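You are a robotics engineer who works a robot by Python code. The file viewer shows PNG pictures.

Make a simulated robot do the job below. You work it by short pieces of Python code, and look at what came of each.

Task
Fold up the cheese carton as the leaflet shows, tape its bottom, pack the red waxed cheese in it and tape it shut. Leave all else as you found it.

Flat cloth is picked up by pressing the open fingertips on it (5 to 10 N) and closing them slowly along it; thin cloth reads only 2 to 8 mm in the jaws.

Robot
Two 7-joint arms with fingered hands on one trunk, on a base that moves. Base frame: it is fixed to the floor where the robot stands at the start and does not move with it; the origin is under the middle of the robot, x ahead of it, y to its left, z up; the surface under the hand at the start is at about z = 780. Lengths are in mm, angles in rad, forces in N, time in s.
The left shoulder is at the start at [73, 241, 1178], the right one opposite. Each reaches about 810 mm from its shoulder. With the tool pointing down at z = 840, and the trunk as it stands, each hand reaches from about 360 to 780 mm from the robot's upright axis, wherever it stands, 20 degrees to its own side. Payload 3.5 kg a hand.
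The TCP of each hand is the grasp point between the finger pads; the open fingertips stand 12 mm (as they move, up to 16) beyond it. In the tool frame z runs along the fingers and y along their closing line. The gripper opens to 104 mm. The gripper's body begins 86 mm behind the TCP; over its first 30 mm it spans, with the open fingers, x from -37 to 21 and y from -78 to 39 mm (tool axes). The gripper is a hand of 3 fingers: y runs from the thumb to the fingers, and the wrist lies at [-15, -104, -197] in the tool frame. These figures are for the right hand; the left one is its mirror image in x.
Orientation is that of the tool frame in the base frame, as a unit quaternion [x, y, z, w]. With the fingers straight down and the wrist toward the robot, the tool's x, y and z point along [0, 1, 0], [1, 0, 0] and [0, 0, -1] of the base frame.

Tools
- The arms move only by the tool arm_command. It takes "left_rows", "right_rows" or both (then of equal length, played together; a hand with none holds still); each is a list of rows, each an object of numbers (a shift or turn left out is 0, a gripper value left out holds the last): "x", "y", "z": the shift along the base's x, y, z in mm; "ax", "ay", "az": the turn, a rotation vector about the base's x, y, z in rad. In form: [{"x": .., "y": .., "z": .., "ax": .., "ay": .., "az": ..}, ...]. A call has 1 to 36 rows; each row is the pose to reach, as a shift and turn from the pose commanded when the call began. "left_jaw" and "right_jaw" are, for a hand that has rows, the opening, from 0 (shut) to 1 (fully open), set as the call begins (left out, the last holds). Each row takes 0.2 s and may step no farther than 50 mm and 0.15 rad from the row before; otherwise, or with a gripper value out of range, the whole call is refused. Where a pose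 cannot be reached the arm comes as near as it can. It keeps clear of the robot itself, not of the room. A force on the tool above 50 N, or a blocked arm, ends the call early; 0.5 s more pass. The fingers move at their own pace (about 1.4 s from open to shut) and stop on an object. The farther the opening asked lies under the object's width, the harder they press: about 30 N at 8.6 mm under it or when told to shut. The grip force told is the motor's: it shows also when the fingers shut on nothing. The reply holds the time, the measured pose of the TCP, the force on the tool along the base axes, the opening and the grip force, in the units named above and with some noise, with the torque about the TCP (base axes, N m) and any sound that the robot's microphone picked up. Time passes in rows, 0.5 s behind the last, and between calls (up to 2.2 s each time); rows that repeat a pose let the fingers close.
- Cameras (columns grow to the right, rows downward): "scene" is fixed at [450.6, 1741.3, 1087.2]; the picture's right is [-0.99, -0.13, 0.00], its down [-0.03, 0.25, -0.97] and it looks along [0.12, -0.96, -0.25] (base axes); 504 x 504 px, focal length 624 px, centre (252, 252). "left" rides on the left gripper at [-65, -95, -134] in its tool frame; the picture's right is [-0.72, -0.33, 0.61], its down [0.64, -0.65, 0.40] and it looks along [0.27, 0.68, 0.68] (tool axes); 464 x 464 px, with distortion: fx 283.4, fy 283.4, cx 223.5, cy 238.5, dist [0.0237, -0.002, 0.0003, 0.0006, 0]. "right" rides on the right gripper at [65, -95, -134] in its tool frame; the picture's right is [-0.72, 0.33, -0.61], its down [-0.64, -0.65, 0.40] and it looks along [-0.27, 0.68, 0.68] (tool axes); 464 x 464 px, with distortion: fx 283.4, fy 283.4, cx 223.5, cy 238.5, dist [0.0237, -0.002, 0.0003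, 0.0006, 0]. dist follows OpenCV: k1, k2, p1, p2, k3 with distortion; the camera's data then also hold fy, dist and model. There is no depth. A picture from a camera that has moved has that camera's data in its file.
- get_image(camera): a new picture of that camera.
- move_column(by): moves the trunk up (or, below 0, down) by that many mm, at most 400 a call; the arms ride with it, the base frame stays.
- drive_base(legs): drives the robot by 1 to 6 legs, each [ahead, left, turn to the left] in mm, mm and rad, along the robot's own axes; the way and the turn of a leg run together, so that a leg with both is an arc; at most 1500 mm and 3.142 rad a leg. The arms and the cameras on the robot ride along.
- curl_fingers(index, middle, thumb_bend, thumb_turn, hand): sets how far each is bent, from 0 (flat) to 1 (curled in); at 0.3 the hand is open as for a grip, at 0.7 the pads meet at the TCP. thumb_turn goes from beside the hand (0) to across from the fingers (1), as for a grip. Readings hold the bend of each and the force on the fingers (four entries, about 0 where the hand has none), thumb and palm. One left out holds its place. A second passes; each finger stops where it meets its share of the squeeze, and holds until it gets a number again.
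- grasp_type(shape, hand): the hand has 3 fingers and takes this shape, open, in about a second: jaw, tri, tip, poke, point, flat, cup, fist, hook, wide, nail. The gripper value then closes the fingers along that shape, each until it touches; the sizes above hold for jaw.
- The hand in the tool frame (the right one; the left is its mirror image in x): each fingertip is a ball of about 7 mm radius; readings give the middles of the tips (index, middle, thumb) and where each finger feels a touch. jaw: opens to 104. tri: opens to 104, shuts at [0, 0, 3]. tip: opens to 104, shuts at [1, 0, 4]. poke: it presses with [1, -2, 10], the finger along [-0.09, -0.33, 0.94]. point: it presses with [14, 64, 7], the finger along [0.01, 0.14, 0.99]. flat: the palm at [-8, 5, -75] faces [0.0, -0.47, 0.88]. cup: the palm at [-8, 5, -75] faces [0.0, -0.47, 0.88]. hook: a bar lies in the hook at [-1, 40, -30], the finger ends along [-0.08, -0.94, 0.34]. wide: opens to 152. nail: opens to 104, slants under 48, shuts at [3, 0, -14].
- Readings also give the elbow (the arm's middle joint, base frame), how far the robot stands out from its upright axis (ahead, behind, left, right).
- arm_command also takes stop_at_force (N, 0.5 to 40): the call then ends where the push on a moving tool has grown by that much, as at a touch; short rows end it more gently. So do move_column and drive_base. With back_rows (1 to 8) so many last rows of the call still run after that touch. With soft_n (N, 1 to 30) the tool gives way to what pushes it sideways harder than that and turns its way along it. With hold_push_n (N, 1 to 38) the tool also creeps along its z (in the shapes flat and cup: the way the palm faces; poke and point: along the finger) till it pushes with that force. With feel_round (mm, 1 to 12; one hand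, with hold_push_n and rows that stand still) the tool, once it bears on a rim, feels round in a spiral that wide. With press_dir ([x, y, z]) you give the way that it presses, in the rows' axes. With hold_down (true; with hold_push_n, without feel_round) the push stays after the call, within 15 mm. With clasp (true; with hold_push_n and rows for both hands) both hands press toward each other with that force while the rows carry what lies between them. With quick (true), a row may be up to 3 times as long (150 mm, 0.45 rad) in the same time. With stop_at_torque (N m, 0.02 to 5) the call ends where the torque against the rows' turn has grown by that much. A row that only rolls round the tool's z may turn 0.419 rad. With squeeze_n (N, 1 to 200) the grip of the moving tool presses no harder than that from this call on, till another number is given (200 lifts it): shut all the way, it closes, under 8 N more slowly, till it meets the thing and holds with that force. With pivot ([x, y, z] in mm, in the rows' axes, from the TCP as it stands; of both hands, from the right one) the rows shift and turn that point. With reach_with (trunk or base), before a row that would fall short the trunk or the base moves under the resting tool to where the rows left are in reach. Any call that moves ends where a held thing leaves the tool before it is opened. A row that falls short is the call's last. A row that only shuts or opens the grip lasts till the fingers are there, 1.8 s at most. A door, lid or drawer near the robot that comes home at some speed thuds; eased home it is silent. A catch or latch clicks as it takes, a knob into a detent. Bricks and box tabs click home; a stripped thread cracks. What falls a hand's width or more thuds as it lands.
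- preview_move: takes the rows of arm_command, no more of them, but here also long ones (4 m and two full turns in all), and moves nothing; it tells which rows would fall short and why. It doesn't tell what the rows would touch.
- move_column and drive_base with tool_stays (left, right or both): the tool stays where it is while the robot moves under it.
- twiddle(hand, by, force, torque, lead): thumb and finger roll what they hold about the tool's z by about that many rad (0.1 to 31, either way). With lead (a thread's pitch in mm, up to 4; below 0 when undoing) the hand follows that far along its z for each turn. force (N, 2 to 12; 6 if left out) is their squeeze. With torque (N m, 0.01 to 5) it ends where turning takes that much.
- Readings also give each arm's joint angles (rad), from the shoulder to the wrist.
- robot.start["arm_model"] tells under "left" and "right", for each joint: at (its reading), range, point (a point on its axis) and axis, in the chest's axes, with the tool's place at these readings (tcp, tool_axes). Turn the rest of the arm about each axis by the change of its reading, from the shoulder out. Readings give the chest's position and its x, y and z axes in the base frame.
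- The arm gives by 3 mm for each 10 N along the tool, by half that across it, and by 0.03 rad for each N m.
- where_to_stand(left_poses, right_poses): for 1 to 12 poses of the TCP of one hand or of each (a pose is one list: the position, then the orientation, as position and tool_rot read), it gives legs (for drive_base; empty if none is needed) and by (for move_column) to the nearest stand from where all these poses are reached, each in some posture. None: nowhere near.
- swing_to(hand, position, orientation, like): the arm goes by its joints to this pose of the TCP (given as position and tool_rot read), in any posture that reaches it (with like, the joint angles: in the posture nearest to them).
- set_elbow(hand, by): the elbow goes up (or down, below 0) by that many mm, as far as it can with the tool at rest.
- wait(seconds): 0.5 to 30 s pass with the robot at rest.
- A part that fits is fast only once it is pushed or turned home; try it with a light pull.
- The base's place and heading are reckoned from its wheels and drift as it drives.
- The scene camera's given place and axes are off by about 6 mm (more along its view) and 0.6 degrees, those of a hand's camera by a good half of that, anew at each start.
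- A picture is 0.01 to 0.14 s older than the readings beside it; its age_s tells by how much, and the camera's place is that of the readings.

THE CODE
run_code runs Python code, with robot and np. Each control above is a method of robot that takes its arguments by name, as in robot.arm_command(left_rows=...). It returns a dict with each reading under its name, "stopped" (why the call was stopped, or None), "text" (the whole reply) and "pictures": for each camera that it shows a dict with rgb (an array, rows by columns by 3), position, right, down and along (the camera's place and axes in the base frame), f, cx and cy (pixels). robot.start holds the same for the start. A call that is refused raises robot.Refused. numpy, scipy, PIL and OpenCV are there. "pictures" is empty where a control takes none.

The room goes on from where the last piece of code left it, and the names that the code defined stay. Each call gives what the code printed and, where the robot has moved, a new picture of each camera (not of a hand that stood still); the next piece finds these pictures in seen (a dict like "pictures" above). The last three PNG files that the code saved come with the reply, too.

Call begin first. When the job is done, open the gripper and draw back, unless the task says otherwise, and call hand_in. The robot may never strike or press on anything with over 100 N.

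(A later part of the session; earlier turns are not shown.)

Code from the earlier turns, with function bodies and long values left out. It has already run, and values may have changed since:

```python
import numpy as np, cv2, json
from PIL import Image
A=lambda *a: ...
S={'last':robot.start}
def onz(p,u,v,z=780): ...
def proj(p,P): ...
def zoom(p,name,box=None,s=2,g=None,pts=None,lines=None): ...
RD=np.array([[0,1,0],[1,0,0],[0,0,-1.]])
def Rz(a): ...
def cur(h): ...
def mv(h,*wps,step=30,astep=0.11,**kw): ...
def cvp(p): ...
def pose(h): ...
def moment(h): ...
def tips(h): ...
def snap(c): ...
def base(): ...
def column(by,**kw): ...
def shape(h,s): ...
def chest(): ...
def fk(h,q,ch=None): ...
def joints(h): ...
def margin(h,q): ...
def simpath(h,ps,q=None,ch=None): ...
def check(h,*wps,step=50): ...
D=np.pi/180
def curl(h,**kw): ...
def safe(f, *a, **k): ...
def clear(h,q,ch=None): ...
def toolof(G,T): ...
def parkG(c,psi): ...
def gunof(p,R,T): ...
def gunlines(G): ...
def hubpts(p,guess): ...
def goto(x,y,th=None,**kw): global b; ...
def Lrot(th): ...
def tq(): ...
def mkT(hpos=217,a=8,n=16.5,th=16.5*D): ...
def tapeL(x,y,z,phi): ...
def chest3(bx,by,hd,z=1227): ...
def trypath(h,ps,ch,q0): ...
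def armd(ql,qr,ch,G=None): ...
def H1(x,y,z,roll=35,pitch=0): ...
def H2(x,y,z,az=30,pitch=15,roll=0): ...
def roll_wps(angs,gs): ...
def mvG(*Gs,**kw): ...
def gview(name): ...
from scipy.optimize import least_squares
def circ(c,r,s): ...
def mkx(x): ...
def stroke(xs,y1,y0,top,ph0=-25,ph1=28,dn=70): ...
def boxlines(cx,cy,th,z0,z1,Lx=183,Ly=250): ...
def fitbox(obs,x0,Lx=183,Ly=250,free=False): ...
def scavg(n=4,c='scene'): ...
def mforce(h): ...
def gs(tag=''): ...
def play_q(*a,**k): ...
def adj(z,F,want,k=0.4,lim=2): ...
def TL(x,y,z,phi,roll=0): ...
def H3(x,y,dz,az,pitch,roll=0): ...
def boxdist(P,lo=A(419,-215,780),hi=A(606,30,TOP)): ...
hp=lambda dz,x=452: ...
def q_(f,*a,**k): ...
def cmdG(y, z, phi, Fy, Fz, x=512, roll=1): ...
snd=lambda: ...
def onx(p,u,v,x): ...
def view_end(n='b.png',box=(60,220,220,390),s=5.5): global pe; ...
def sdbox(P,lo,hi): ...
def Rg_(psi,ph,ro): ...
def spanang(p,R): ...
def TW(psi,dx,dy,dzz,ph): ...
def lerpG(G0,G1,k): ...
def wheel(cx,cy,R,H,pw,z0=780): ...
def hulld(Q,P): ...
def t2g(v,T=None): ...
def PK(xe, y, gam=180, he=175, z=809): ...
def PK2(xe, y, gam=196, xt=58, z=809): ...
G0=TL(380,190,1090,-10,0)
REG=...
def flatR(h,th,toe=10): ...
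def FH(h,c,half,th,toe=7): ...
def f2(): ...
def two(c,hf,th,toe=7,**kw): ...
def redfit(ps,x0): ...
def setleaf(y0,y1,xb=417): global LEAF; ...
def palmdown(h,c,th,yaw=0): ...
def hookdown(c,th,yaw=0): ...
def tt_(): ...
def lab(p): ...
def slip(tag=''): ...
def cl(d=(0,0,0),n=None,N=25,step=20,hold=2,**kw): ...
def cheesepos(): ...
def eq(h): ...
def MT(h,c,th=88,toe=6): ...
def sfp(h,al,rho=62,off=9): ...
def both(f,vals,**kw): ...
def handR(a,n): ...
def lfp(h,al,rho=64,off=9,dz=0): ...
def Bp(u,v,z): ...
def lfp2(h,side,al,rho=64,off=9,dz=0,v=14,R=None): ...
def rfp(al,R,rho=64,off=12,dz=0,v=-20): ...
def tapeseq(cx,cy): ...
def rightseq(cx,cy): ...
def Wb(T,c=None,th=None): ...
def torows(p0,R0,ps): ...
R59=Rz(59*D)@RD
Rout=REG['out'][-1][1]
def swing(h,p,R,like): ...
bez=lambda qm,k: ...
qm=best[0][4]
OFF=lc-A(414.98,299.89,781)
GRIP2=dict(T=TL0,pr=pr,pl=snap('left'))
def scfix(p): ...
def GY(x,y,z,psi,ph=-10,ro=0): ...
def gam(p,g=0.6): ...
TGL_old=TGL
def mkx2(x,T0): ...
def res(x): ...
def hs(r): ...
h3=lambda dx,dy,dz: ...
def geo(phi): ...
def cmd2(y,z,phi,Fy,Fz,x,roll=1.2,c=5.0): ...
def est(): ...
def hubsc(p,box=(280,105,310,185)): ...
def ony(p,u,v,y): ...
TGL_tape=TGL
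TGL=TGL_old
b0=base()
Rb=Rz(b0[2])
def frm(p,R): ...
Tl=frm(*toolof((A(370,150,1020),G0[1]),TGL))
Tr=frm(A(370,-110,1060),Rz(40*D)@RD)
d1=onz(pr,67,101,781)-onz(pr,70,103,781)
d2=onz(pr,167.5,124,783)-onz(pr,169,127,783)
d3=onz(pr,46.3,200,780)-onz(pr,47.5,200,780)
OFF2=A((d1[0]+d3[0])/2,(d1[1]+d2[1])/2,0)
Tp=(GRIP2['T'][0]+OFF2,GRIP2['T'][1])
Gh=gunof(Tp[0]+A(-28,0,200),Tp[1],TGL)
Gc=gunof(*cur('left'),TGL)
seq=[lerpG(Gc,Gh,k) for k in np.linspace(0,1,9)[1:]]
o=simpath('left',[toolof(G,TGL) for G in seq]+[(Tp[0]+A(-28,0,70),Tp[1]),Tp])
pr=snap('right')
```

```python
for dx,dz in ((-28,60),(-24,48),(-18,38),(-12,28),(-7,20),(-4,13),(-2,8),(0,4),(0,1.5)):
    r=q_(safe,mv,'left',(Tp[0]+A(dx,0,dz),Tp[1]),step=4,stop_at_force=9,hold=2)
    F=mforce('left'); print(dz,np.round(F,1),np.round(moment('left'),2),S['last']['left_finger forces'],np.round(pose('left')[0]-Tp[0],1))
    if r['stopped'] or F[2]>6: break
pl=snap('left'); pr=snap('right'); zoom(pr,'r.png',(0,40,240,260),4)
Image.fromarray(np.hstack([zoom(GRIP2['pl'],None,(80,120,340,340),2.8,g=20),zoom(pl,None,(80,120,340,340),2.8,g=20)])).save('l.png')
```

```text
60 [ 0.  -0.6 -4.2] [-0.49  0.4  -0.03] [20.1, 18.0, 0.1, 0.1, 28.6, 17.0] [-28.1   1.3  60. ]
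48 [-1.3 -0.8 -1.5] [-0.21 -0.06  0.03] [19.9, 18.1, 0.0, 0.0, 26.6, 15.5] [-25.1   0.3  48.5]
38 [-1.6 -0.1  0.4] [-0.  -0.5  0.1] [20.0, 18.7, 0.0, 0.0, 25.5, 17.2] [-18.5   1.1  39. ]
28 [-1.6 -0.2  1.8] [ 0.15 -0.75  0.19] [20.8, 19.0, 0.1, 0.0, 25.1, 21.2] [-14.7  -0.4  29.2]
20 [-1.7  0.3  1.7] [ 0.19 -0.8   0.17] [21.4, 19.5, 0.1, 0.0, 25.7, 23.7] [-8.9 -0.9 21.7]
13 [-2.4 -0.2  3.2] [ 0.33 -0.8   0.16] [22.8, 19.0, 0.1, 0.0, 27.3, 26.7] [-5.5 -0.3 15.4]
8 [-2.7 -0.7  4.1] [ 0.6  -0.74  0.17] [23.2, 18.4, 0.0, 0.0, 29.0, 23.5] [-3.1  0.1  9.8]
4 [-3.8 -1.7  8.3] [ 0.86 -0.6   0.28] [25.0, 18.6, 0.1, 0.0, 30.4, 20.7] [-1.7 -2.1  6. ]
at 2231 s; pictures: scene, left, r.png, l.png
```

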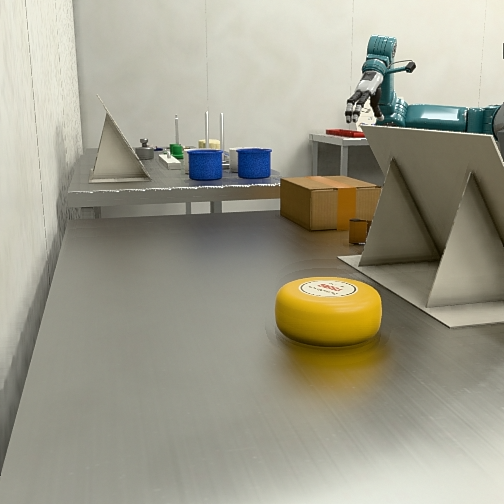

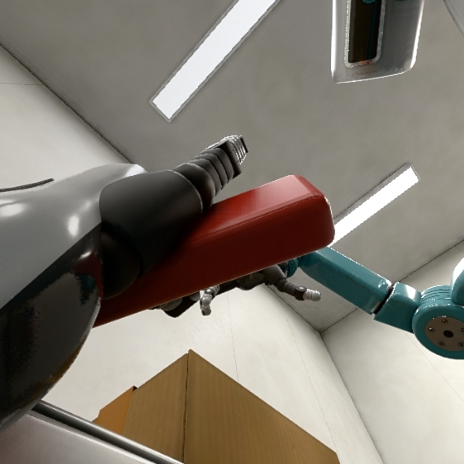

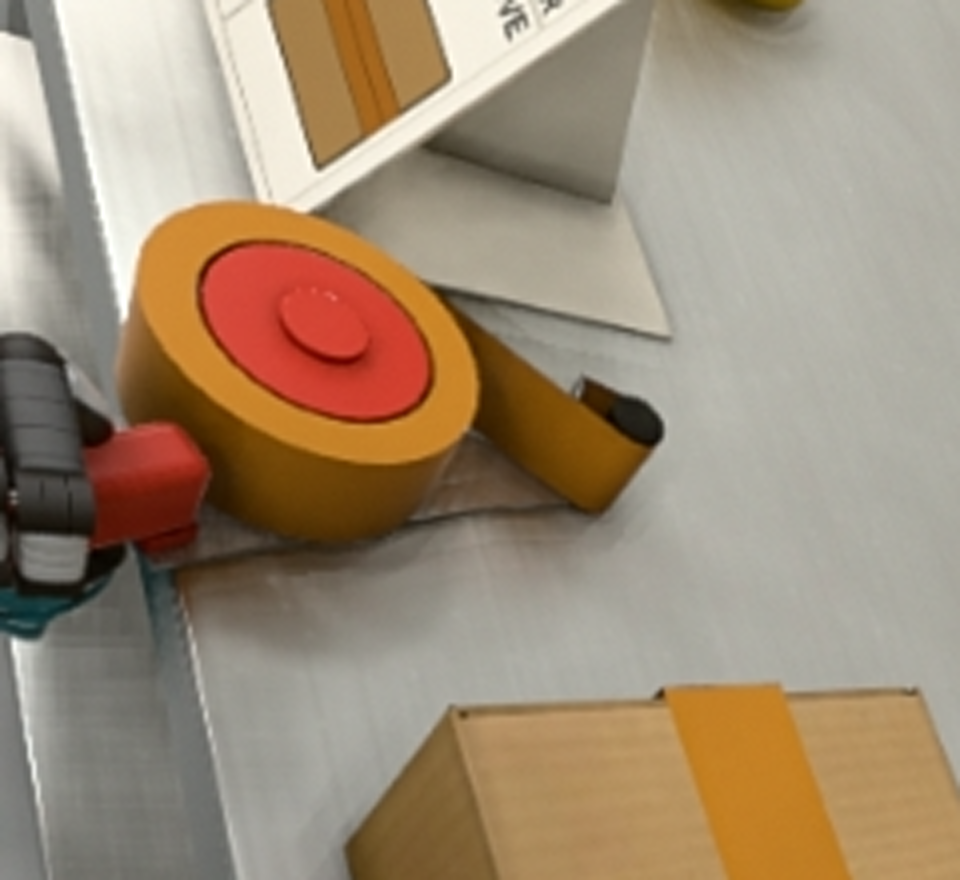

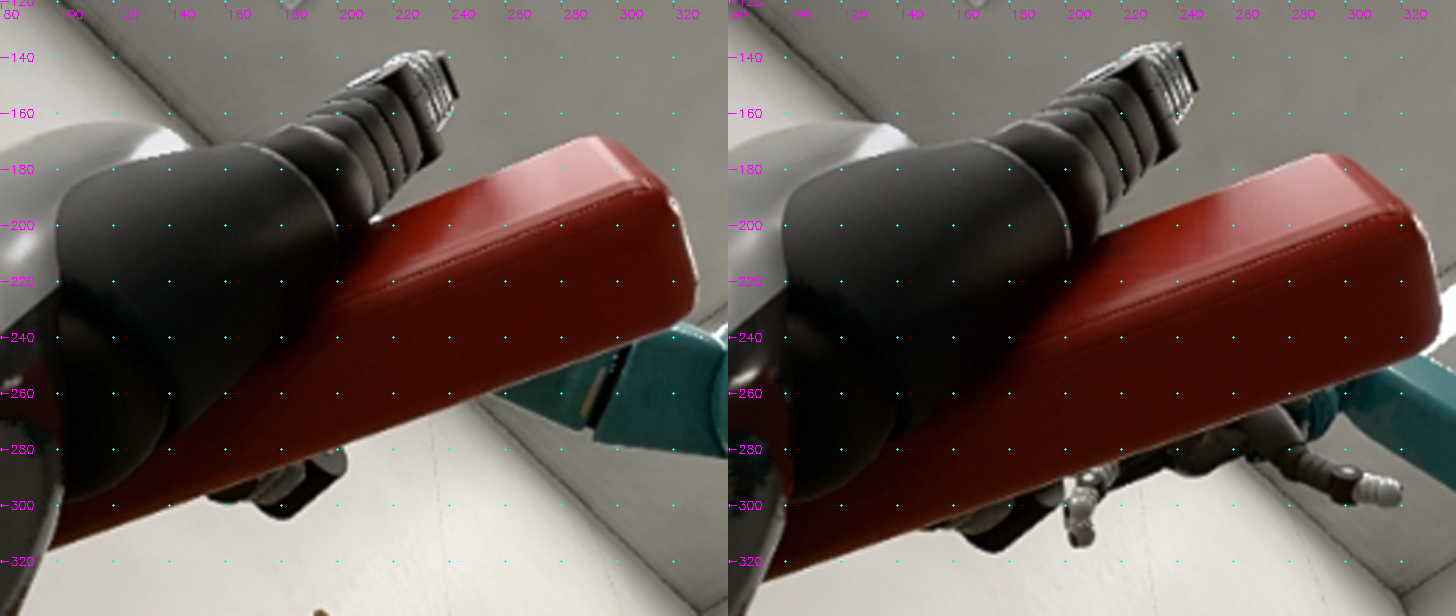

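```python
q_(mv,'right',(A(400,100,1010),R59),(A(424,173,938)+OFF2,R59),step=20,hold=2)
pr=snap('right')
Image.fromarray(np.hstack([zoom(GRIP2['pr'],None,(0,180,270,420),2.8,g=20),zoom(pr,None,(0,180,270,420),2.8,g=20)])).save('r.png')
for p_ in (GRIP2['pr'],pr):
    h=hubpts(p_,(128,297)); P_=np.array([onz(p_,u,v,834) for u,v in h]); s=least_squares(lambda c:np.hypot(P_[:,0]-c[0],P_[:,1]-c[1])-c[2],[410,200,37]); print(s.x,np.std(s.fun))
```

```text
[412.59 198.55  37.36] 0.6494916159689218
[405.28 209.23  37.22] 0.6102636122280511
at 2235 s; pictures: scene, right, r.png
```

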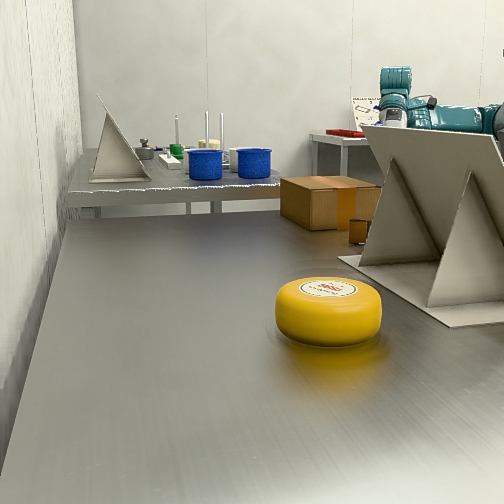

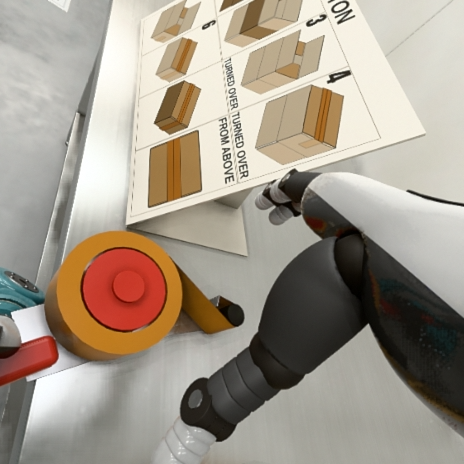

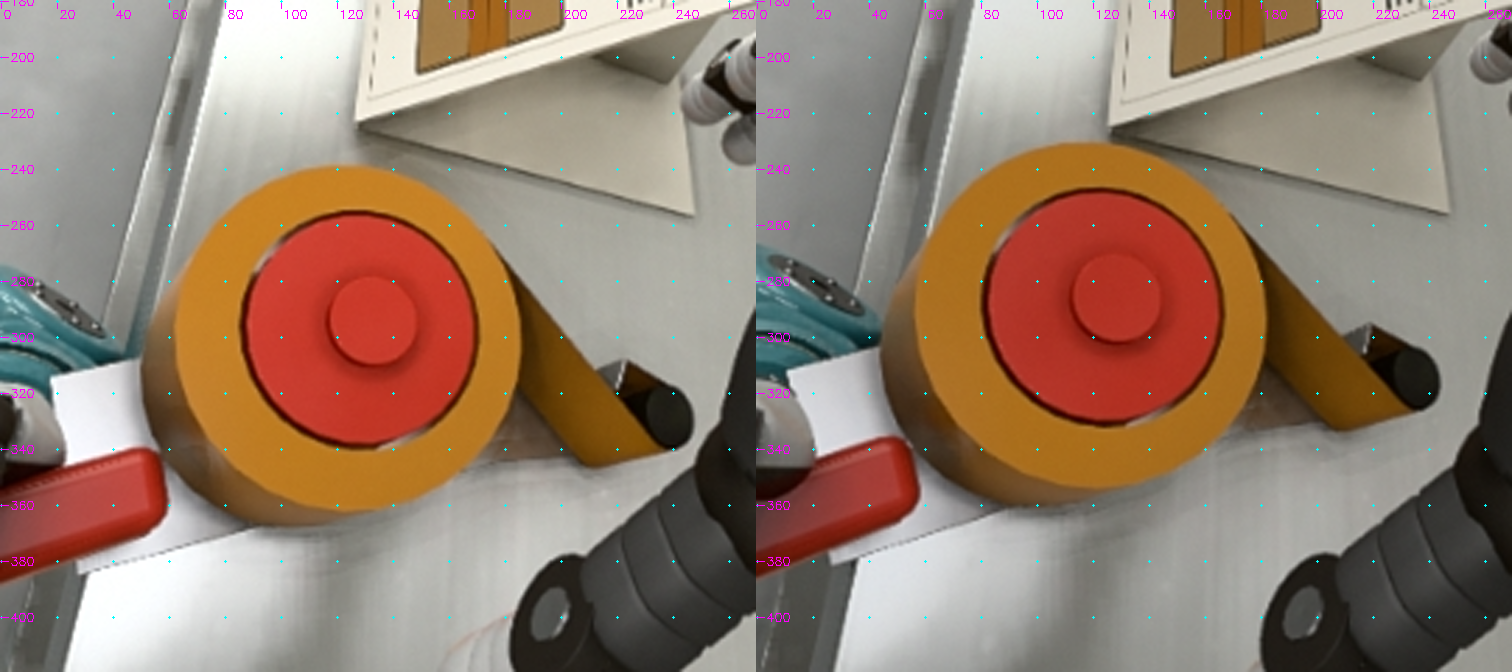

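```python
R61=Rz(61*D)@RD; HUB=A(403.5,208.5)
q_(mv,'right',(A(*HUB,885),R61),jaw=0.88,step=15,hold=3)
r=q_(mv,'right',(A(*HUB,821),R61),step=8,stop_at_force=3,hold=1); print(tips('right'),np.round(mforce('right'),1),S['last']['right_finger forces'])
if not r['stopped']:
    r=mv('right',(A(*HUB,821),R61),jaw=0,squeeze_n=10,hold=12); print(np.round(mforce('left'),1))
```

```text
[[434.29 273.12 826.2 ]
 [449.42 266.57 824.66]
 [368.83 142.83 825.38]] [-0.3 -0.7 -0.1] [0.0, 0.0, 0.1, 0.1, 0.0, 0.0]
right p [403.94 209.94 822.7 ] F [2.01 3.55 2.73] M [-0.27  0.19 -0.08] w 103.3 gf 10.3 ff [14.9, 2.9, 0.0, 0.0, 14.5, 0.0] touch [array([422.19, 258.21, 834.58]), array([438.41, 249.23, 818.43]), array([377.69, 163.05, 835.11])]
   stops so far : 3, the hardest at 52 N
[-1.7 -1.2  7.8]
at 2244 s; pictures: scene, right
```

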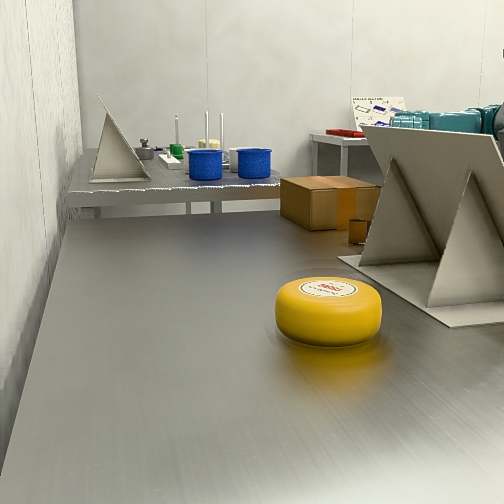

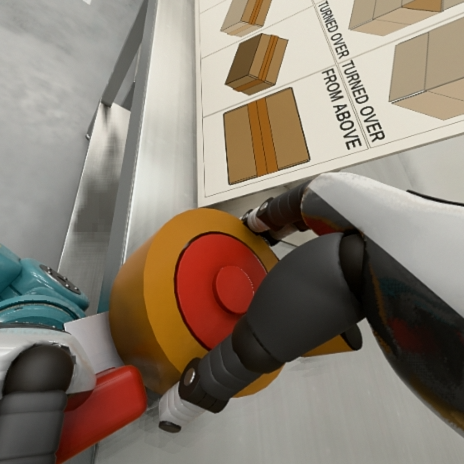

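```python
r=q_(safe,mv,'left',(Tp[0]+A(-1,0,7),Tp[1]),step=2,squeeze_n=14,hold=4); print(np.round(mforce('left'),1),np.round(moment('left'),2),S['last']['left_finger forces'],np.round(mforce('right'),1))
for b_ in (0.85,0.72):
    q_(curl,'left',index=b_,middle=b_); print(b_,S['last']['left_fingertips'],S['last']['left_finger forces'],np.round(mforce('left'),1),np.round(mforce('right'),1),S['last']['right_finger forces'])
r=q_(safe,mv,'left',(Tp[0]+A(-1,2,4),Tp[1]),step=2,jaw=1,hold=8); print(S['last']['left_fingertips'],S['last']['left_finger forces'],np.round(mforce('left'),1),np.round(mforce('right'),1))
pl=snap('left'); pr=snap('right')
```

```text
[ 1.7 -0.3  0.9] [ 0.46 -0.56 -0.12] [20.0, 15.3, 0.0, 0.1, 25.8, 14.1] [0.8 2.6 5.2]
0.85 [[-6.2, -15.0, -40.0], [11.4, -13.4, -43.5], [-50.8, 47.8, -42.3]] [0.0, 0.1, 0.0, 0.0, 1.3, 0.6] [1.  1.5 0.4] [-0.8 -0.1  5.1] [9.0, 3.1, 0.0, 0.0, 14.3, 0.0]
0.72 [[-4.6, -15.1, -27.6], [9.3, -6.7, -24.7], [-50.8, 47.8, -42.3]] [0.1, 0.0, 0.0, 0.0, 1.3, 0.6] [0.  2.  0.3] [-1.6 -0.6  5.2] [8.4, 3.1, 0.0, 0.1, 14.2, 0.0]
[[-7.9, 33.3, -17.0], [10.9, 36.7, -10.6], [-49.2, 47.3, -42.1]] [0.0, 0.0, 0.0, 0.1, 0.1, 0.1] [ 0.1  0.  -0.1] [-1.2 -0.1  4.8]
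at 2251 s; pictures: scene, left
```

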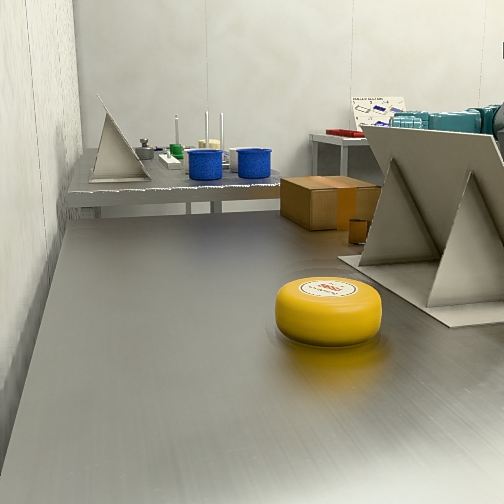

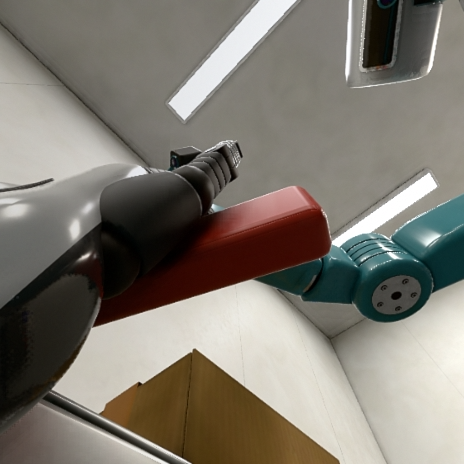

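```python
dO=OFF+OFF2+A(-1,0,2)
for w in REG['out']:
    r=q_(mv,'left',(w[0]+dO,w[1]),step=10,stop_at_force=3); print(pose('left')[0],np.round(mforce('left'),1))
    if r['stopped']: break
if not r['stopped']:
    q_(mv,'left',(A(140,300,850),Rout))
    p,R=pose('right')
    r=safe(mv,'right',(A(440,200,823),R),step=6,stop_at_force=8); print(joints('right'),joints('left'))
```

```text
[297.92  91.47 839.8 ] [-0.  -0.6 -0.7]
[271.76  93.73 841.2 ] [-0.3 -0.8 -0.4]
[239.72 131.03 840.8 ] [ 0.4  0.2 -0.2]
[175.45 152.56 839.9 ] [-0.  -0.1  1. ]
right p [440.36 200.66 822.6 ] F [-2.62  0.7   3.  ] M [ 0.01 -0.    0.  ] w 104.6 gf 10.0 ff [8.8, 3.0, 0.0, 0.0, 12.9, 0.1] touch [array([457.6 , 248.75, 834.09]), array([472.67, 239.57, 817.83]), array([414.07, 152.26, 835.1 ])]
   stops so far : 3, the hardest at 52 N
[ 1.83 -0.11 -1.49  0.85  1.55 -0.96 -0.13] [ 0.12  0.67 -0.29  1.64  0.11  1.71  1.23]
at 2262 s; pictures: scene, right, left
```

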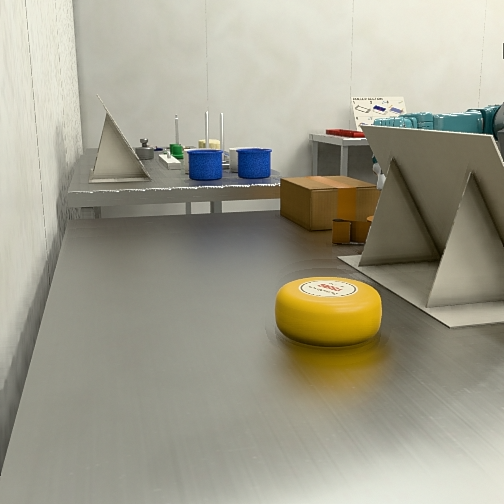

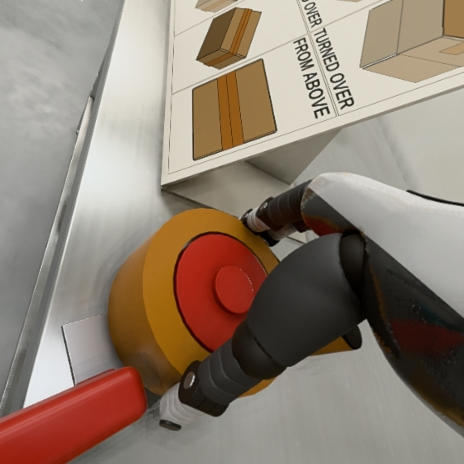

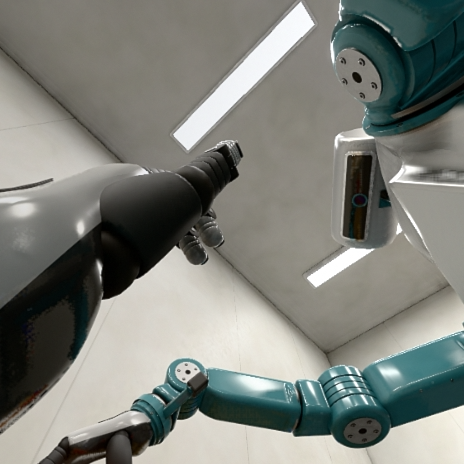

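```python
for k in (0.8,0.62,0.36,0.18,0.0):
    q=bez(qm,k); t,Q,_,_=fk('left',q,chest())
    r=q_(swing,'left',t,Q,q); print(k,pose('left')[0],np.round(joints('left')-q,2))
    if r['stopped']: break
pts_=[(440,200,61),(600,190,61),(720,160,61),(760,130,80),(760,130,-20),(778,61,60)]
for bx,by,cz in((40,170,1130),(40,250,1130),(60,200,1110),(20,200,1080),(0,200,1050),(60,280,1110)):
    ch=chest3(bx,by,0,cz); o=trypath('right',[(A(x_,y_,823),Rz(a*D)@RD) for x_,y_,a in pts_],ch,A(1.3,0.3,-1.1,1.4,1.1,-1.1,0))
    print(bx,by,cz,[(round(x_[1]),round(margin('right',x_[0]),2)) for x_ in o],np.min([clear('right',x_[0],ch) for x_ in o],0),np.round(ch[0]))
```

```text
0.8 [166.6  270.44 674.8 ] [ 0.   -0.   -0.    0.    0.   -0.01 -0.  ]
0.62 [ 89.43 332.11 520.3 ] [-0.03 -0.01  0.05  0.01 -0.02 -0.02  0.01]
0.36 [ 46.16 453.12 532.9 ] [-0.06 -0.01  0.06 -0.01 -0.01 -0.01  0.  ]
0.18 [109.53 457.91 702.7 ] [-0.1   0.01  0.09  0.01  0.    0.01  0.  ]
0.0 [ 93.08 441.89 952.2 ] [-0.03  0.02  0.03  0.    0.01  0.01 -0.01]
40 170 1130 [(0, 0.41), (0, 0.72), (0, 0.38), (65, 0.03), (0, 0.19), (50, 0.53)] [20 67 30] [ 111.  170. 1130.]
40 250 1130 [(0, 0.28), (0, 0.93), (0, 0.62), (62, 0.53), (0, 0.52), (42, 0.03)] [20 70 47] [ 111.  250. 1130.]
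60 200 1110 [(0, 0.23), (0, 0.85), (0, 0.65), (35, 0.56), (0, 0.49), (3, 0.16)] [20 73 24] [ 139.  200. 1110.]
20 200 1080 [(0, 0.31), (0, 0.82), (0, 0.52), (62, 0.53), (0, 0.38), (36, 0.03)] [20 68 23] [ 108.  200. 1080.]
0 200 1050 [(0, 0.37), (0, 0.78), (1, 0.16), (79, 0.53), (0, 0.2), (54, 0.03)] [20 63 20] [  88.  200. 1050.]
60 280 1110 [(0, 0.12), (0, 0.76), (0, 0.82), (30, 0.53), (0, 0.66), (9, 0.28)] [20 75 40] [ 139.  280. 1110.]
at 2270 s; pictures: scene, left
```

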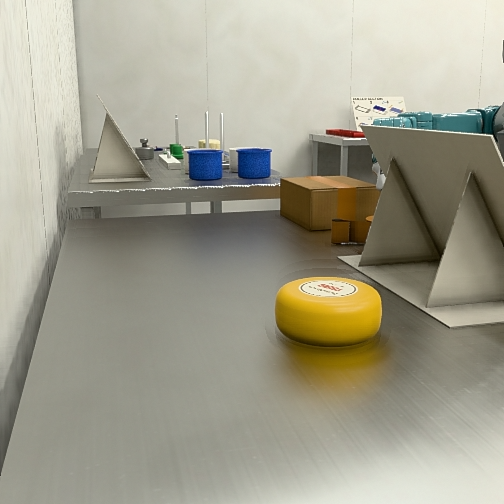

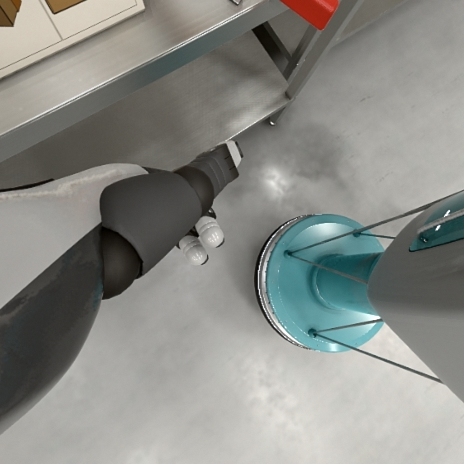

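```python
pts_=[(500,200,61),(620,195,61),(700,195,45),(745,195,35),(745,195,-45),(745,195,-10),(745,195,25),(778,61,20),(790,61,20)]
for bx,by,cz in((60,230,1110),(60,280,1110),(60,280,1080),(50,260,1090),(60,320,1090)):
    ch=chest3(bx,by,0,cz); o=trypath('right',[(A(x_,y_,823),Rz(a*D)@RD) for x_,y_,a in pts_],ch,A(1.3,0.3,-1.1,1.4,1.1,-1.1,0))
    print(bx,by,cz,[(round(x_[1]),round(margin('right',x_[0]),2),round(x_[0][3],1)) for x_ in o],[clear('right',x_[0],ch)[0] for x_ in o],np.min([clear('right',x_[0],ch) for x_ in o],0))
    ql=joints('left'); print('   left',clear('left',ql,ch),np.round(fk('left',ql,ch)[0]))
p0=cvp(robot.start['pictures']['scene']); zoom(p0,'s0.png',(130,150,400,300),5,g=10)
```

```text
60 230 1110 [(0, 0.4, np.float64(2.1)), (0, 0.89, np.float64(1.6)), (0, 0.73, np.float64(1.3)), (0, 0.61, np.float64(1.0)), (0, 0.15, np.float64(0.5)), (0, 0.48, np.float64(1.0)), (0, 0.62, np.float64(1.1)), (0, 0.82, np.float64(1.0)), (0, 0.77, np.float64(0.9))] [37, 60, 103, 111, 31, 65, 99, 212, 218] [31 75 29]
   left (115, 278, 461) [ 334.  600. 1052.]
60 280 1110 [(0, 0.34, np.float64(2.2)), (0, 0.87, np.float64(1.6)), (0, 0.85, np.float64(1.3)), (0, 0.73, np.float64(1.1)), (0, 0.37, np.float64(0.8)), (0, 0.63, np.float64(1.2)), (0, 0.75, np.float64(1.2)), (0, 0.91, np.float64(1.0)), (0, 0.86, np.float64(0.9))] [37, 60, 103, 111, 35, 65, 99, 212, 218] [35 75 38]
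   left (116, 278, 502) [ 334.  650. 1052.]
60 280 1080 [(0, 0.28, np.float64(2.2)), (0, 0.79, np.float64(1.7)), (0, 0.89, np.float64(1.4)), (0, 0.78, np.float64(1.2)), (0, 0.33, np.float64(0.9)), (0, 0.63, np.float64(1.3)), (0, 0.79, np.float64(1.3)), (0, 0.97, np.float64(1.1)), (0, 0.92, np.float64(1.0))] [37, 60, 103, 111, 39, 65, 99, 212, 218] [37 75 24]
   left (91, 242, 487) [ 342.  650. 1018.]
50 260 1090 [(0, 0.35, np.float64(2.2)), (0, 0.88, np.float64(1.6)), (0, 0.81, np.float64(1.3)), (0, 0.69, np.float64(1.1)), (0, 0.3, np.float64(0.7)), (0, 0.58, np.float64(1.1)), (0, 0.7, np.float64(1.1)), (0, 0.88, np.float64(1.0)), (0, 0.83, np.float64(0.9))] [37, 60, 103, 111, 35, 65, 99, 212, 218] [35 75 26]
   left (106, 253, 479) [ 331.  630. 1029.]
60 320 1090 [(0, 0.27, np.float64(2.2)), (0, 0.79, np.float64(1.7)), (0, 0.94, np.float64(1.4)), (0, 0.86, np.float64(1.2)), (0, 0.33, np.float64(1.1)), (0, 0.66, np.float64(1.3)), (0, 0.88, np.float64(1.3)), (0, 1.02, np.float64(1.1)), (0, 0.94, np.float64(1.0))] [37, 60, 103, 111, 38, 65, 99, 212, 218] [37 75 38]
   left (98, 253, 526) [ 341.  690. 1029.]
at 2270 s; pictures: s0.png
```

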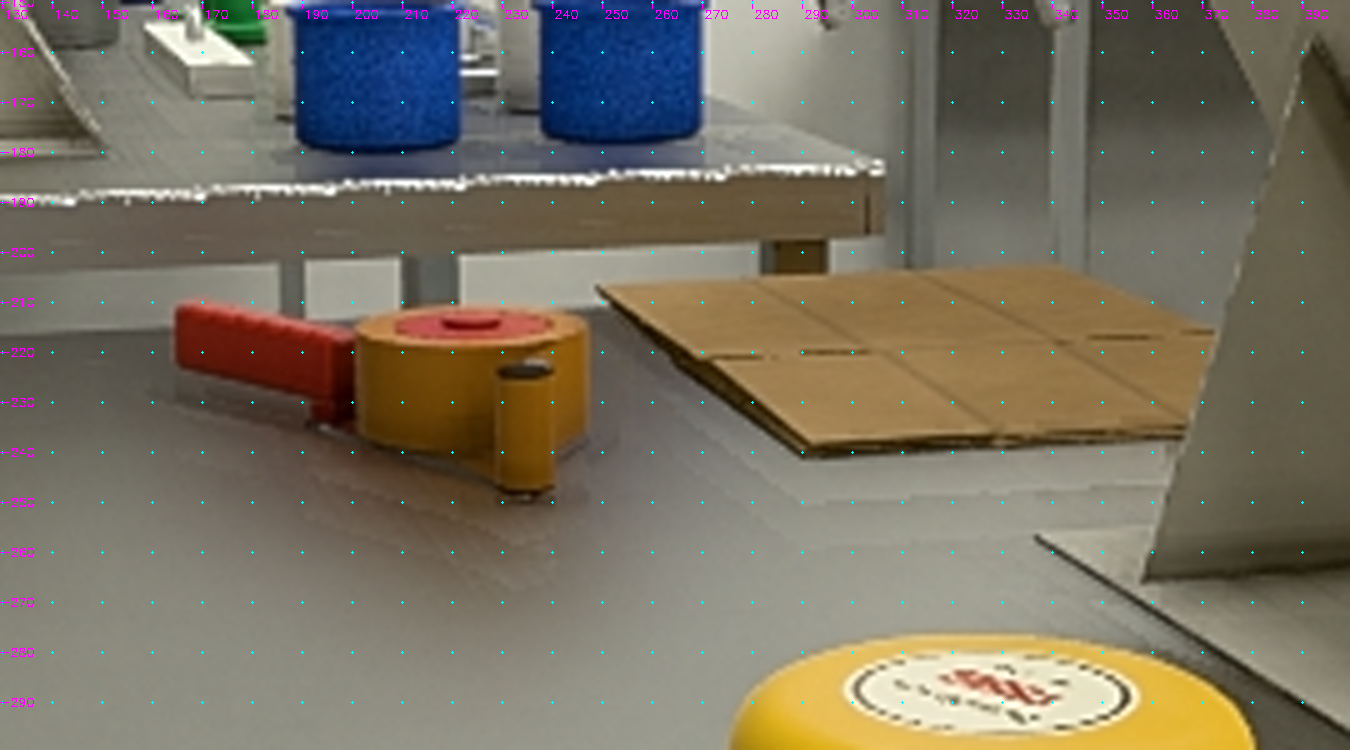

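```python
q_(goto,-130,170,None,tool_stays='right')
q_(column,1110-chest()[0][2],tool_stays='right')
print(base(),pose('right')[0],S['last']['right_finger forces'],pose('left')[0])
p,R=pose('right')
r=q_(safe,mv,'right',(A(530,195,823),R),step=8,stop_at_force=8); print(pose('right')[0],S['last']['right_finger forces'],np.round(mforce('right'),1))
q_(goto,-30,240,None,tool_stays='right'); print(base(),pose('right')[0],S['last']['right_finger forces'])
r=q_(safe,mv,'right',(A(610,195,823),R),step=8,stop_at_force=8); print(pose('right')[0],S['last']['right_finger forces'],np.round(mforce('right'),1))
pr=snap('right'); pl=snap('left')
```

```text
[-134.04  169.84    0.  ] [440.27 197.69 822.3 ] [9.1, 3.7, 0.0, 0.0, 12.6, 0.0] [ 169.29  538.71 1030.5 ]
[530.05 194.76 823.9 ] [7.8, 3.7, 0.0, 0.0, 12.5, 0.0] [-1.3 -0.8  2. ]
[-35.14 241.17  -0.01] [526.23 193.24 823.2 ] [8.6, 4.1, 0.0, 0.0, 12.1, 0.0]
[609.85 195.72 822.9 ] [7.4, 3.6, 0.0, 0.0, 12.6, 0.0] [-2.3 -1.3  3.8]
at 2286 s; pictures: scene, right, left
```

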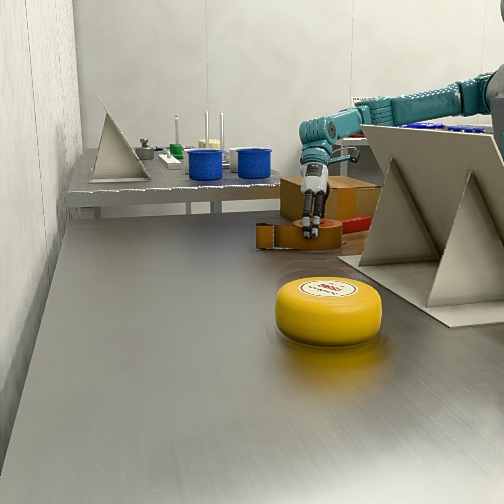

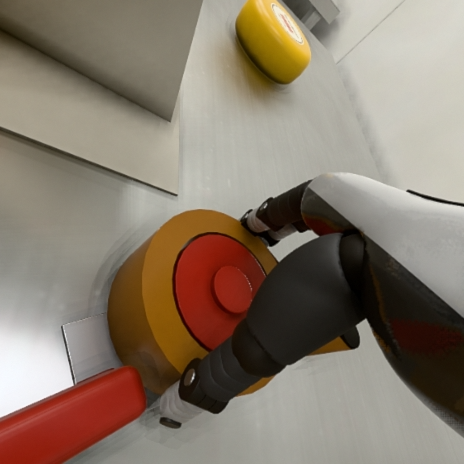

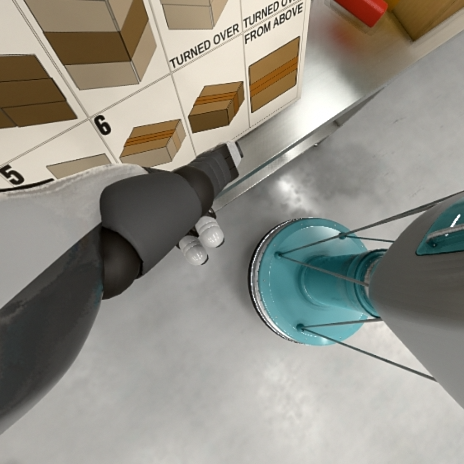

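```python
q_(goto,56,280,None,tool_stays='right'); print(base(),pose('right')[0],S['last']['right_finger forces'],clear('left',joints('left')),S['last']['stopped'])
check('right',(A(700,195,823),R),(A(742,192,823),Rz(55*D)@RD))
r=q_(safe,mv,'right',(A(700,195,823),R),(A(742,192,823),Rz(55*D)@RD),step=8,astep=0.03,stop_at_force=8); print(pose('right')[0],S['last']['right_finger forces'],np.round(mforce('right'),1),joints('right'))
```

```text
[ 55.91 277.56  -0.  ] [608.03 194.07 824.2 ] [8.0, 4.3, 0.1, 0.0, 11.2, 0.0] (80, 251, 500) None
right maxerr 0.0 0.0 margin 0.69 clear leaf/table [87 75 82] q [ 1.55  0.29 -1.36  0.86  1.6  -0.94 -0.51] elbow [ 443.64  -24.95 1040.62]
    every row is in reach
[740.39 192.45 823.3 ] [8.0, 4.2, 0.0, 0.1, 11.8, 0.0] [-2.2  0.2  2.9] [ 1.61  0.31 -1.51  0.88  1.74 -0.87 -0.51]
at 2294 s; pictures: scene, right, left
```

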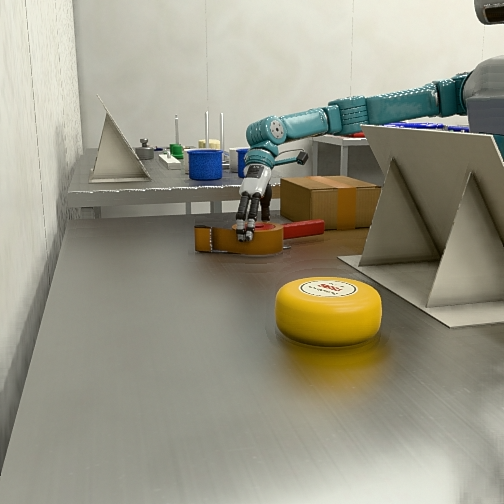

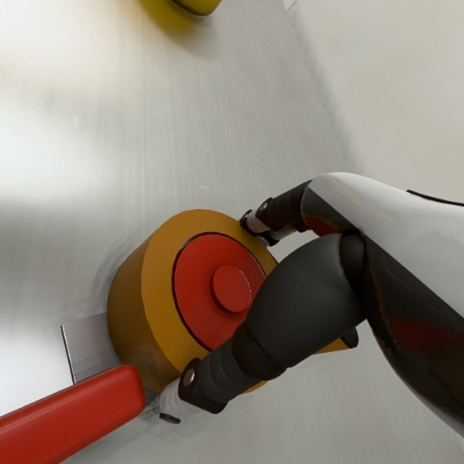

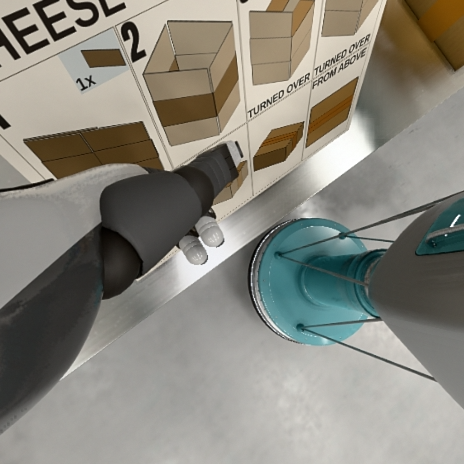

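```python
p,R=pose('right')
q_(safe,mv,'right',(p,R),jaw=0.95,hold=7)
q_(mv,'right',(p+A(0,0,45),R),step=10,stop_at_force=4)
q_(mv,'right',(A(650,110,1000),Rz(55*D)@RD),step=20,hold=2)
pr=scavg(2,'right')
def hubfit(p_,guess):
    h=hubpts(p_,proj(p_,A(*guess,834))[0]); P_=np.array([onz(p_,u,v,834) for u,v in h]); s=least_squares(lambda c:np.hypot(P_[:,0]-c[0],P_[:,1]-c[1])-c[2],[*guess,37]); print('hub',s.x,round(np.std(s.fun),2)); return s.x[:2]
hb=hubfit(pr,(742,192))
zoom(pr,'r.png',None,2,g=20,lines=gunlines(parkG(hb,(194+61.4)*D))+boxlines(473,-70,0,780,885,184,242))
```

```text
hub [744.46 193.05  37.68] 0.51
at 2301 s; pictures: scene, right, r.png
```

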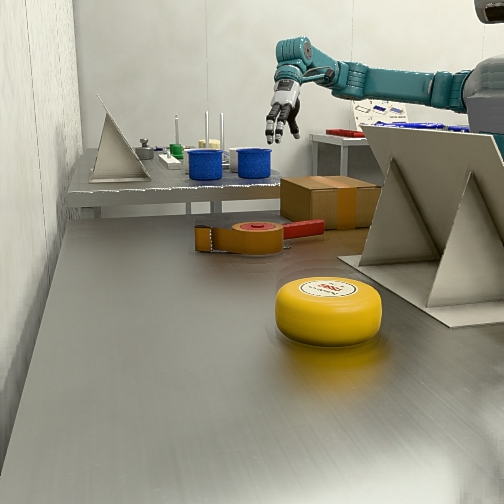

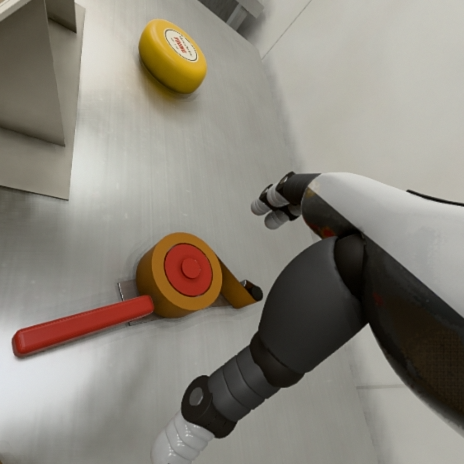

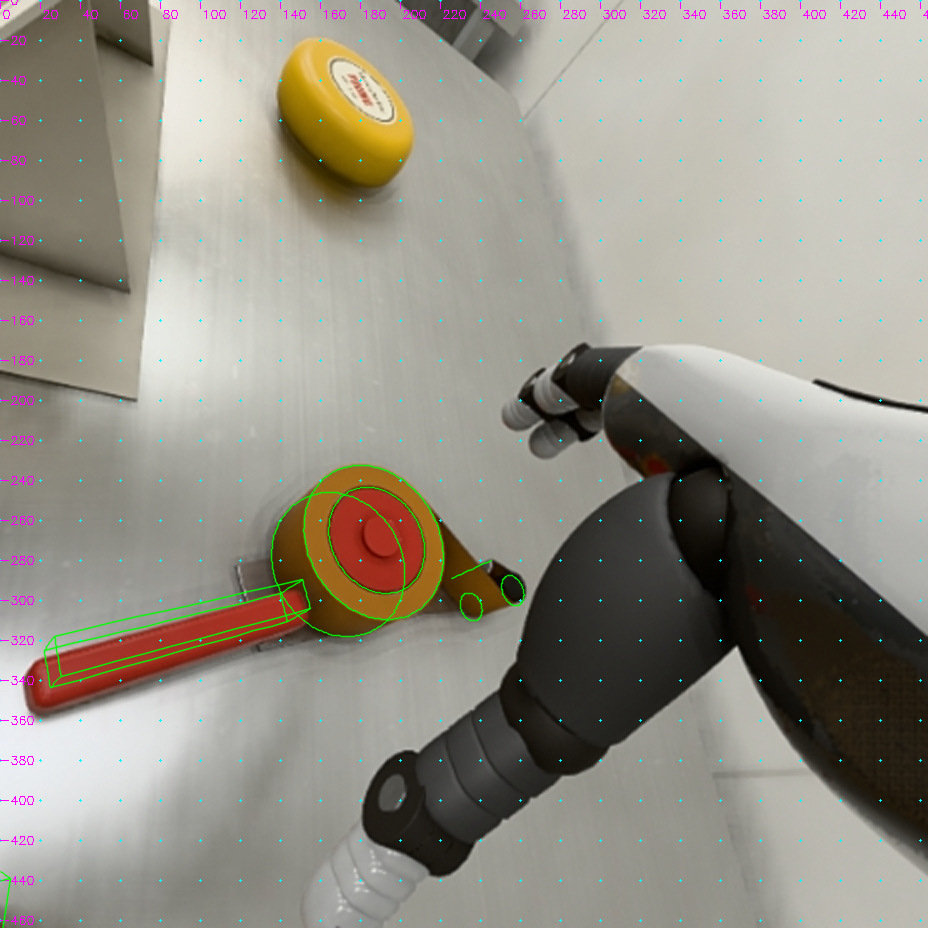

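```python
print('handle end',onz(pr,14,345,825),np.linalg.norm(onz(pr,14,345,825)[:2]-hb))
HUB=hb+A(-1.5,0); Ra=Rz(-36*D)@RD
check('right',(A(730,160,930),Rz(10*D)@RD),(A(*HUB,890),Ra),(A(*HUB,822),Ra),(A(*HUB,822),Rz(24*D)@RD))
q_(mv,'right',(A(730,160,930),Rz(10*D)@RD),(A(*HUB,890),Ra),step=20,astep=0.08,jaw=0.92)
r=q_(mv,'right',(A(*HUB,822),Ra),step=8,stop_at_force=3,hold=1); print(tips('right'),np.round(mforce('right'),1),S['last']['right_finger forces'],clear('right',joints('right')))
if not r['stopped']:
    r=mv('right',(A(*HUB,822),Ra),jaw=0,squeeze_n=10,hold=12)
    pr=snap('right')
```

```text
handle end [567.08 113.09 825.  ] 194.5677531752288
right maxerr 0.0 0.0 margin 0.45 clear leaf/table [39 74 81] q [ 1.52  0.34 -1.39  1.15  1.03 -0.95  0.46] elbow [ 437.61  -40.54 1034.55]
    every row is in reach
[[805.02 153.88 830.95]
 [795.91 139.5  828.83]
 [677.6  238.98 831.19]] [0.1 0.4 0.6] [0.0, 0.0, 0.0, 0.1, 0.1, 0.1] (41, 74, 124)
right p [740.5  194.66 824.1 ] F [-0.66  0.72  2.21] M [ 0.19  0.24 -0.02] w 103.5 gf 10.3 ff [5.7, 3.8, 0.0, 0.0, 13.4, 0.0] touch [array([785.98, 169.67, 834.93]), array([775.9 , 156.66, 819.28]), array([696.06, 227.09, 835.12])]
   stops so far : 3, the hardest at 52 N
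at 2313 s; pictures: scene, right
```

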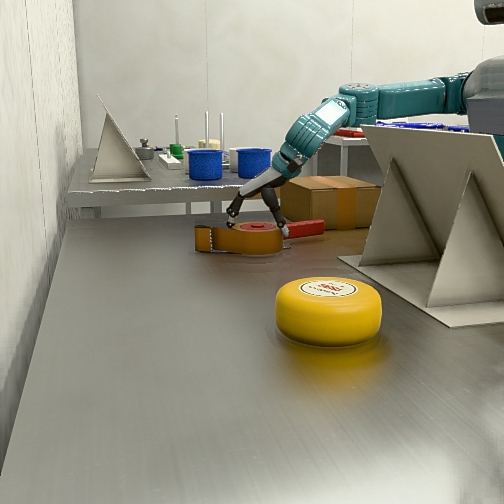

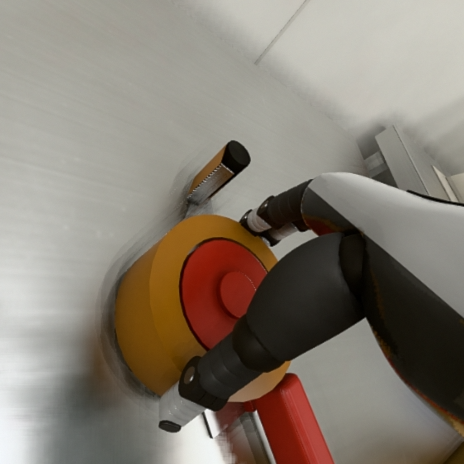

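```python
r=q_(safe,mv,'right',(A(*HUB,823),Rz(30*D)@RD),step=8,astep=0.04,stop_at_force=8); print(pose('right')[0],S['last']['right_finger forces'],np.round(mforce('right'),1),np.round(moment('right'),2))
p,R=pose('right')
q_(safe,mv,'right',(p,R),jaw=0.92,hold=7)
q_(mv,'right',(p+A(0,0,45),R),step=10,stop_at_force=4)
q_(mv,'right',(A(700,110,980),Rz(30*D)@RD),step=20,hold=2)
pr=scavg(2,'right'); hb=hubfit(pr,HUB)
zoom(pr,'r.png',None,2,g=20,lines=gunlines(parkG(hb,(261.5+61.4)*D)))
```

```text
[742.63 192.97 824.5 ] [5.9, 4.6, 0.1, 0.0, 11.1, 0.0] [0.5 0.  2.2] [-0.06  0.08 -0.13]
hub [747.34 189.19  37.46] 0.56
at 2325 s; pictures: scene, right, r.png
```

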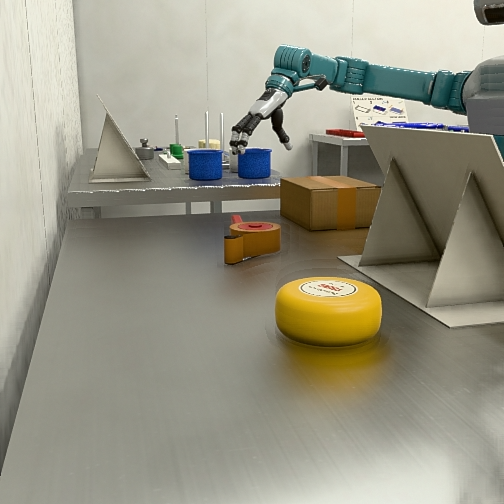

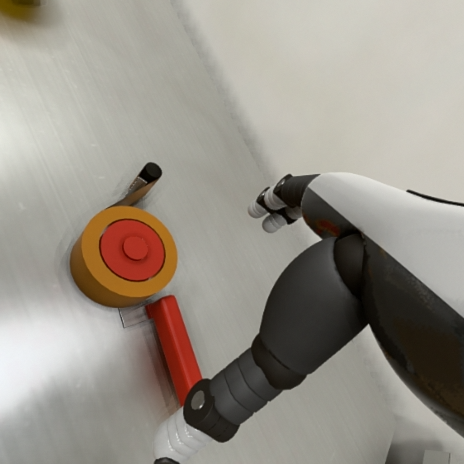

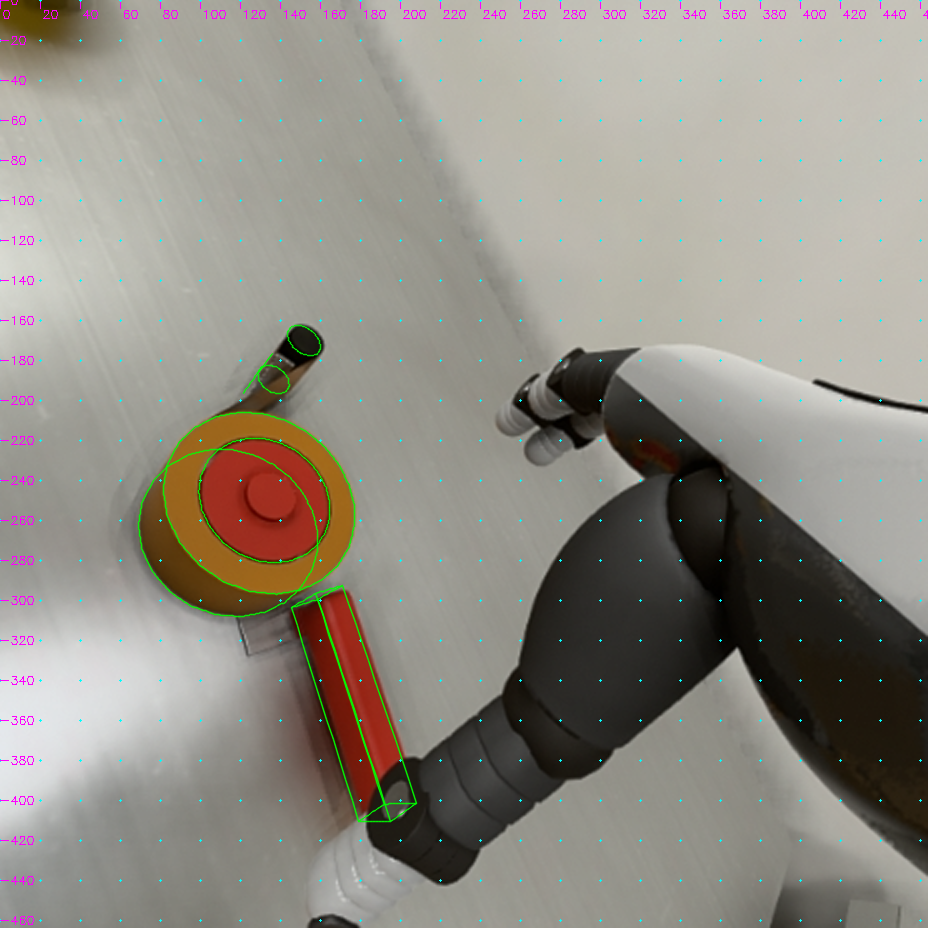

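```python
HUB=hb+A(-2,1); Ra=Rz(-12*D)@RD; Rb_=Rz(25*D)@RD
check('right',(A(*HUB,890),Ra),(A(*HUB,822),Ra),(A(*HUB,822),Rb_),(A(783,66,822),Rb_))
q_(mv,'right',(A(*HUB,890),Ra),step=20,astep=0.08,jaw=0.92)
r=q_(mv,'right',(A(*HUB,822),Ra),step=8,stop_at_force=3,hold=1)
if not r['stopped']:
    r=mv('right',(A(*HUB,822),Ra),jaw=0,squeeze_n=10,hold=12)
    r=q_(safe,mv,'right',(A(*HUB,823),Rb_),(A(783,66,823),Rb_),step=8,astep=0.04,stop_at_force=8,hold=2); print(pose('right')[0],S['last']['right_finger forces'],np.round(mforce('right'),1))
ps=scavg(4)
Image.fromarray(np.vstack([zoom(p0,None,(150,195,270,260),10,g=10),zoom(ps,None,(150,195,270,260),10,g=10)])).save('s.png')
```

```text
right maxerr 0.0 0.0 margin 0.63 clear leaf/table [63 74 80] q [ 1.5   0.45 -1.24  0.89  1.28 -0.91 -0.06] elbow [ 427.07  -72.82 1032.54]
    every row is in reach
right p [743.72 191.9  823.9 ] F [-0.47 -0.1   2.6 ] M [ 0.03 -0.09  0.01] w 95.8 gf 10.2 ff [10.7, 4.7, 0.0, 0.0, 17.4, 0.1] touch [array([794.05, 187.84, 832.8 ]), array([791.64, 171.55, 819.81]), array([690.53, 204.44, 833.73])]
   stops so far : 3, the hardest at 52 N
[782.94  67.11 825.3 ] [11.0, 4.4, 0.0, 0.0, 13.0, 0.0] [-0.8  2.3  3. ]
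at 2344 s; pictures: scene, right, s.png
```

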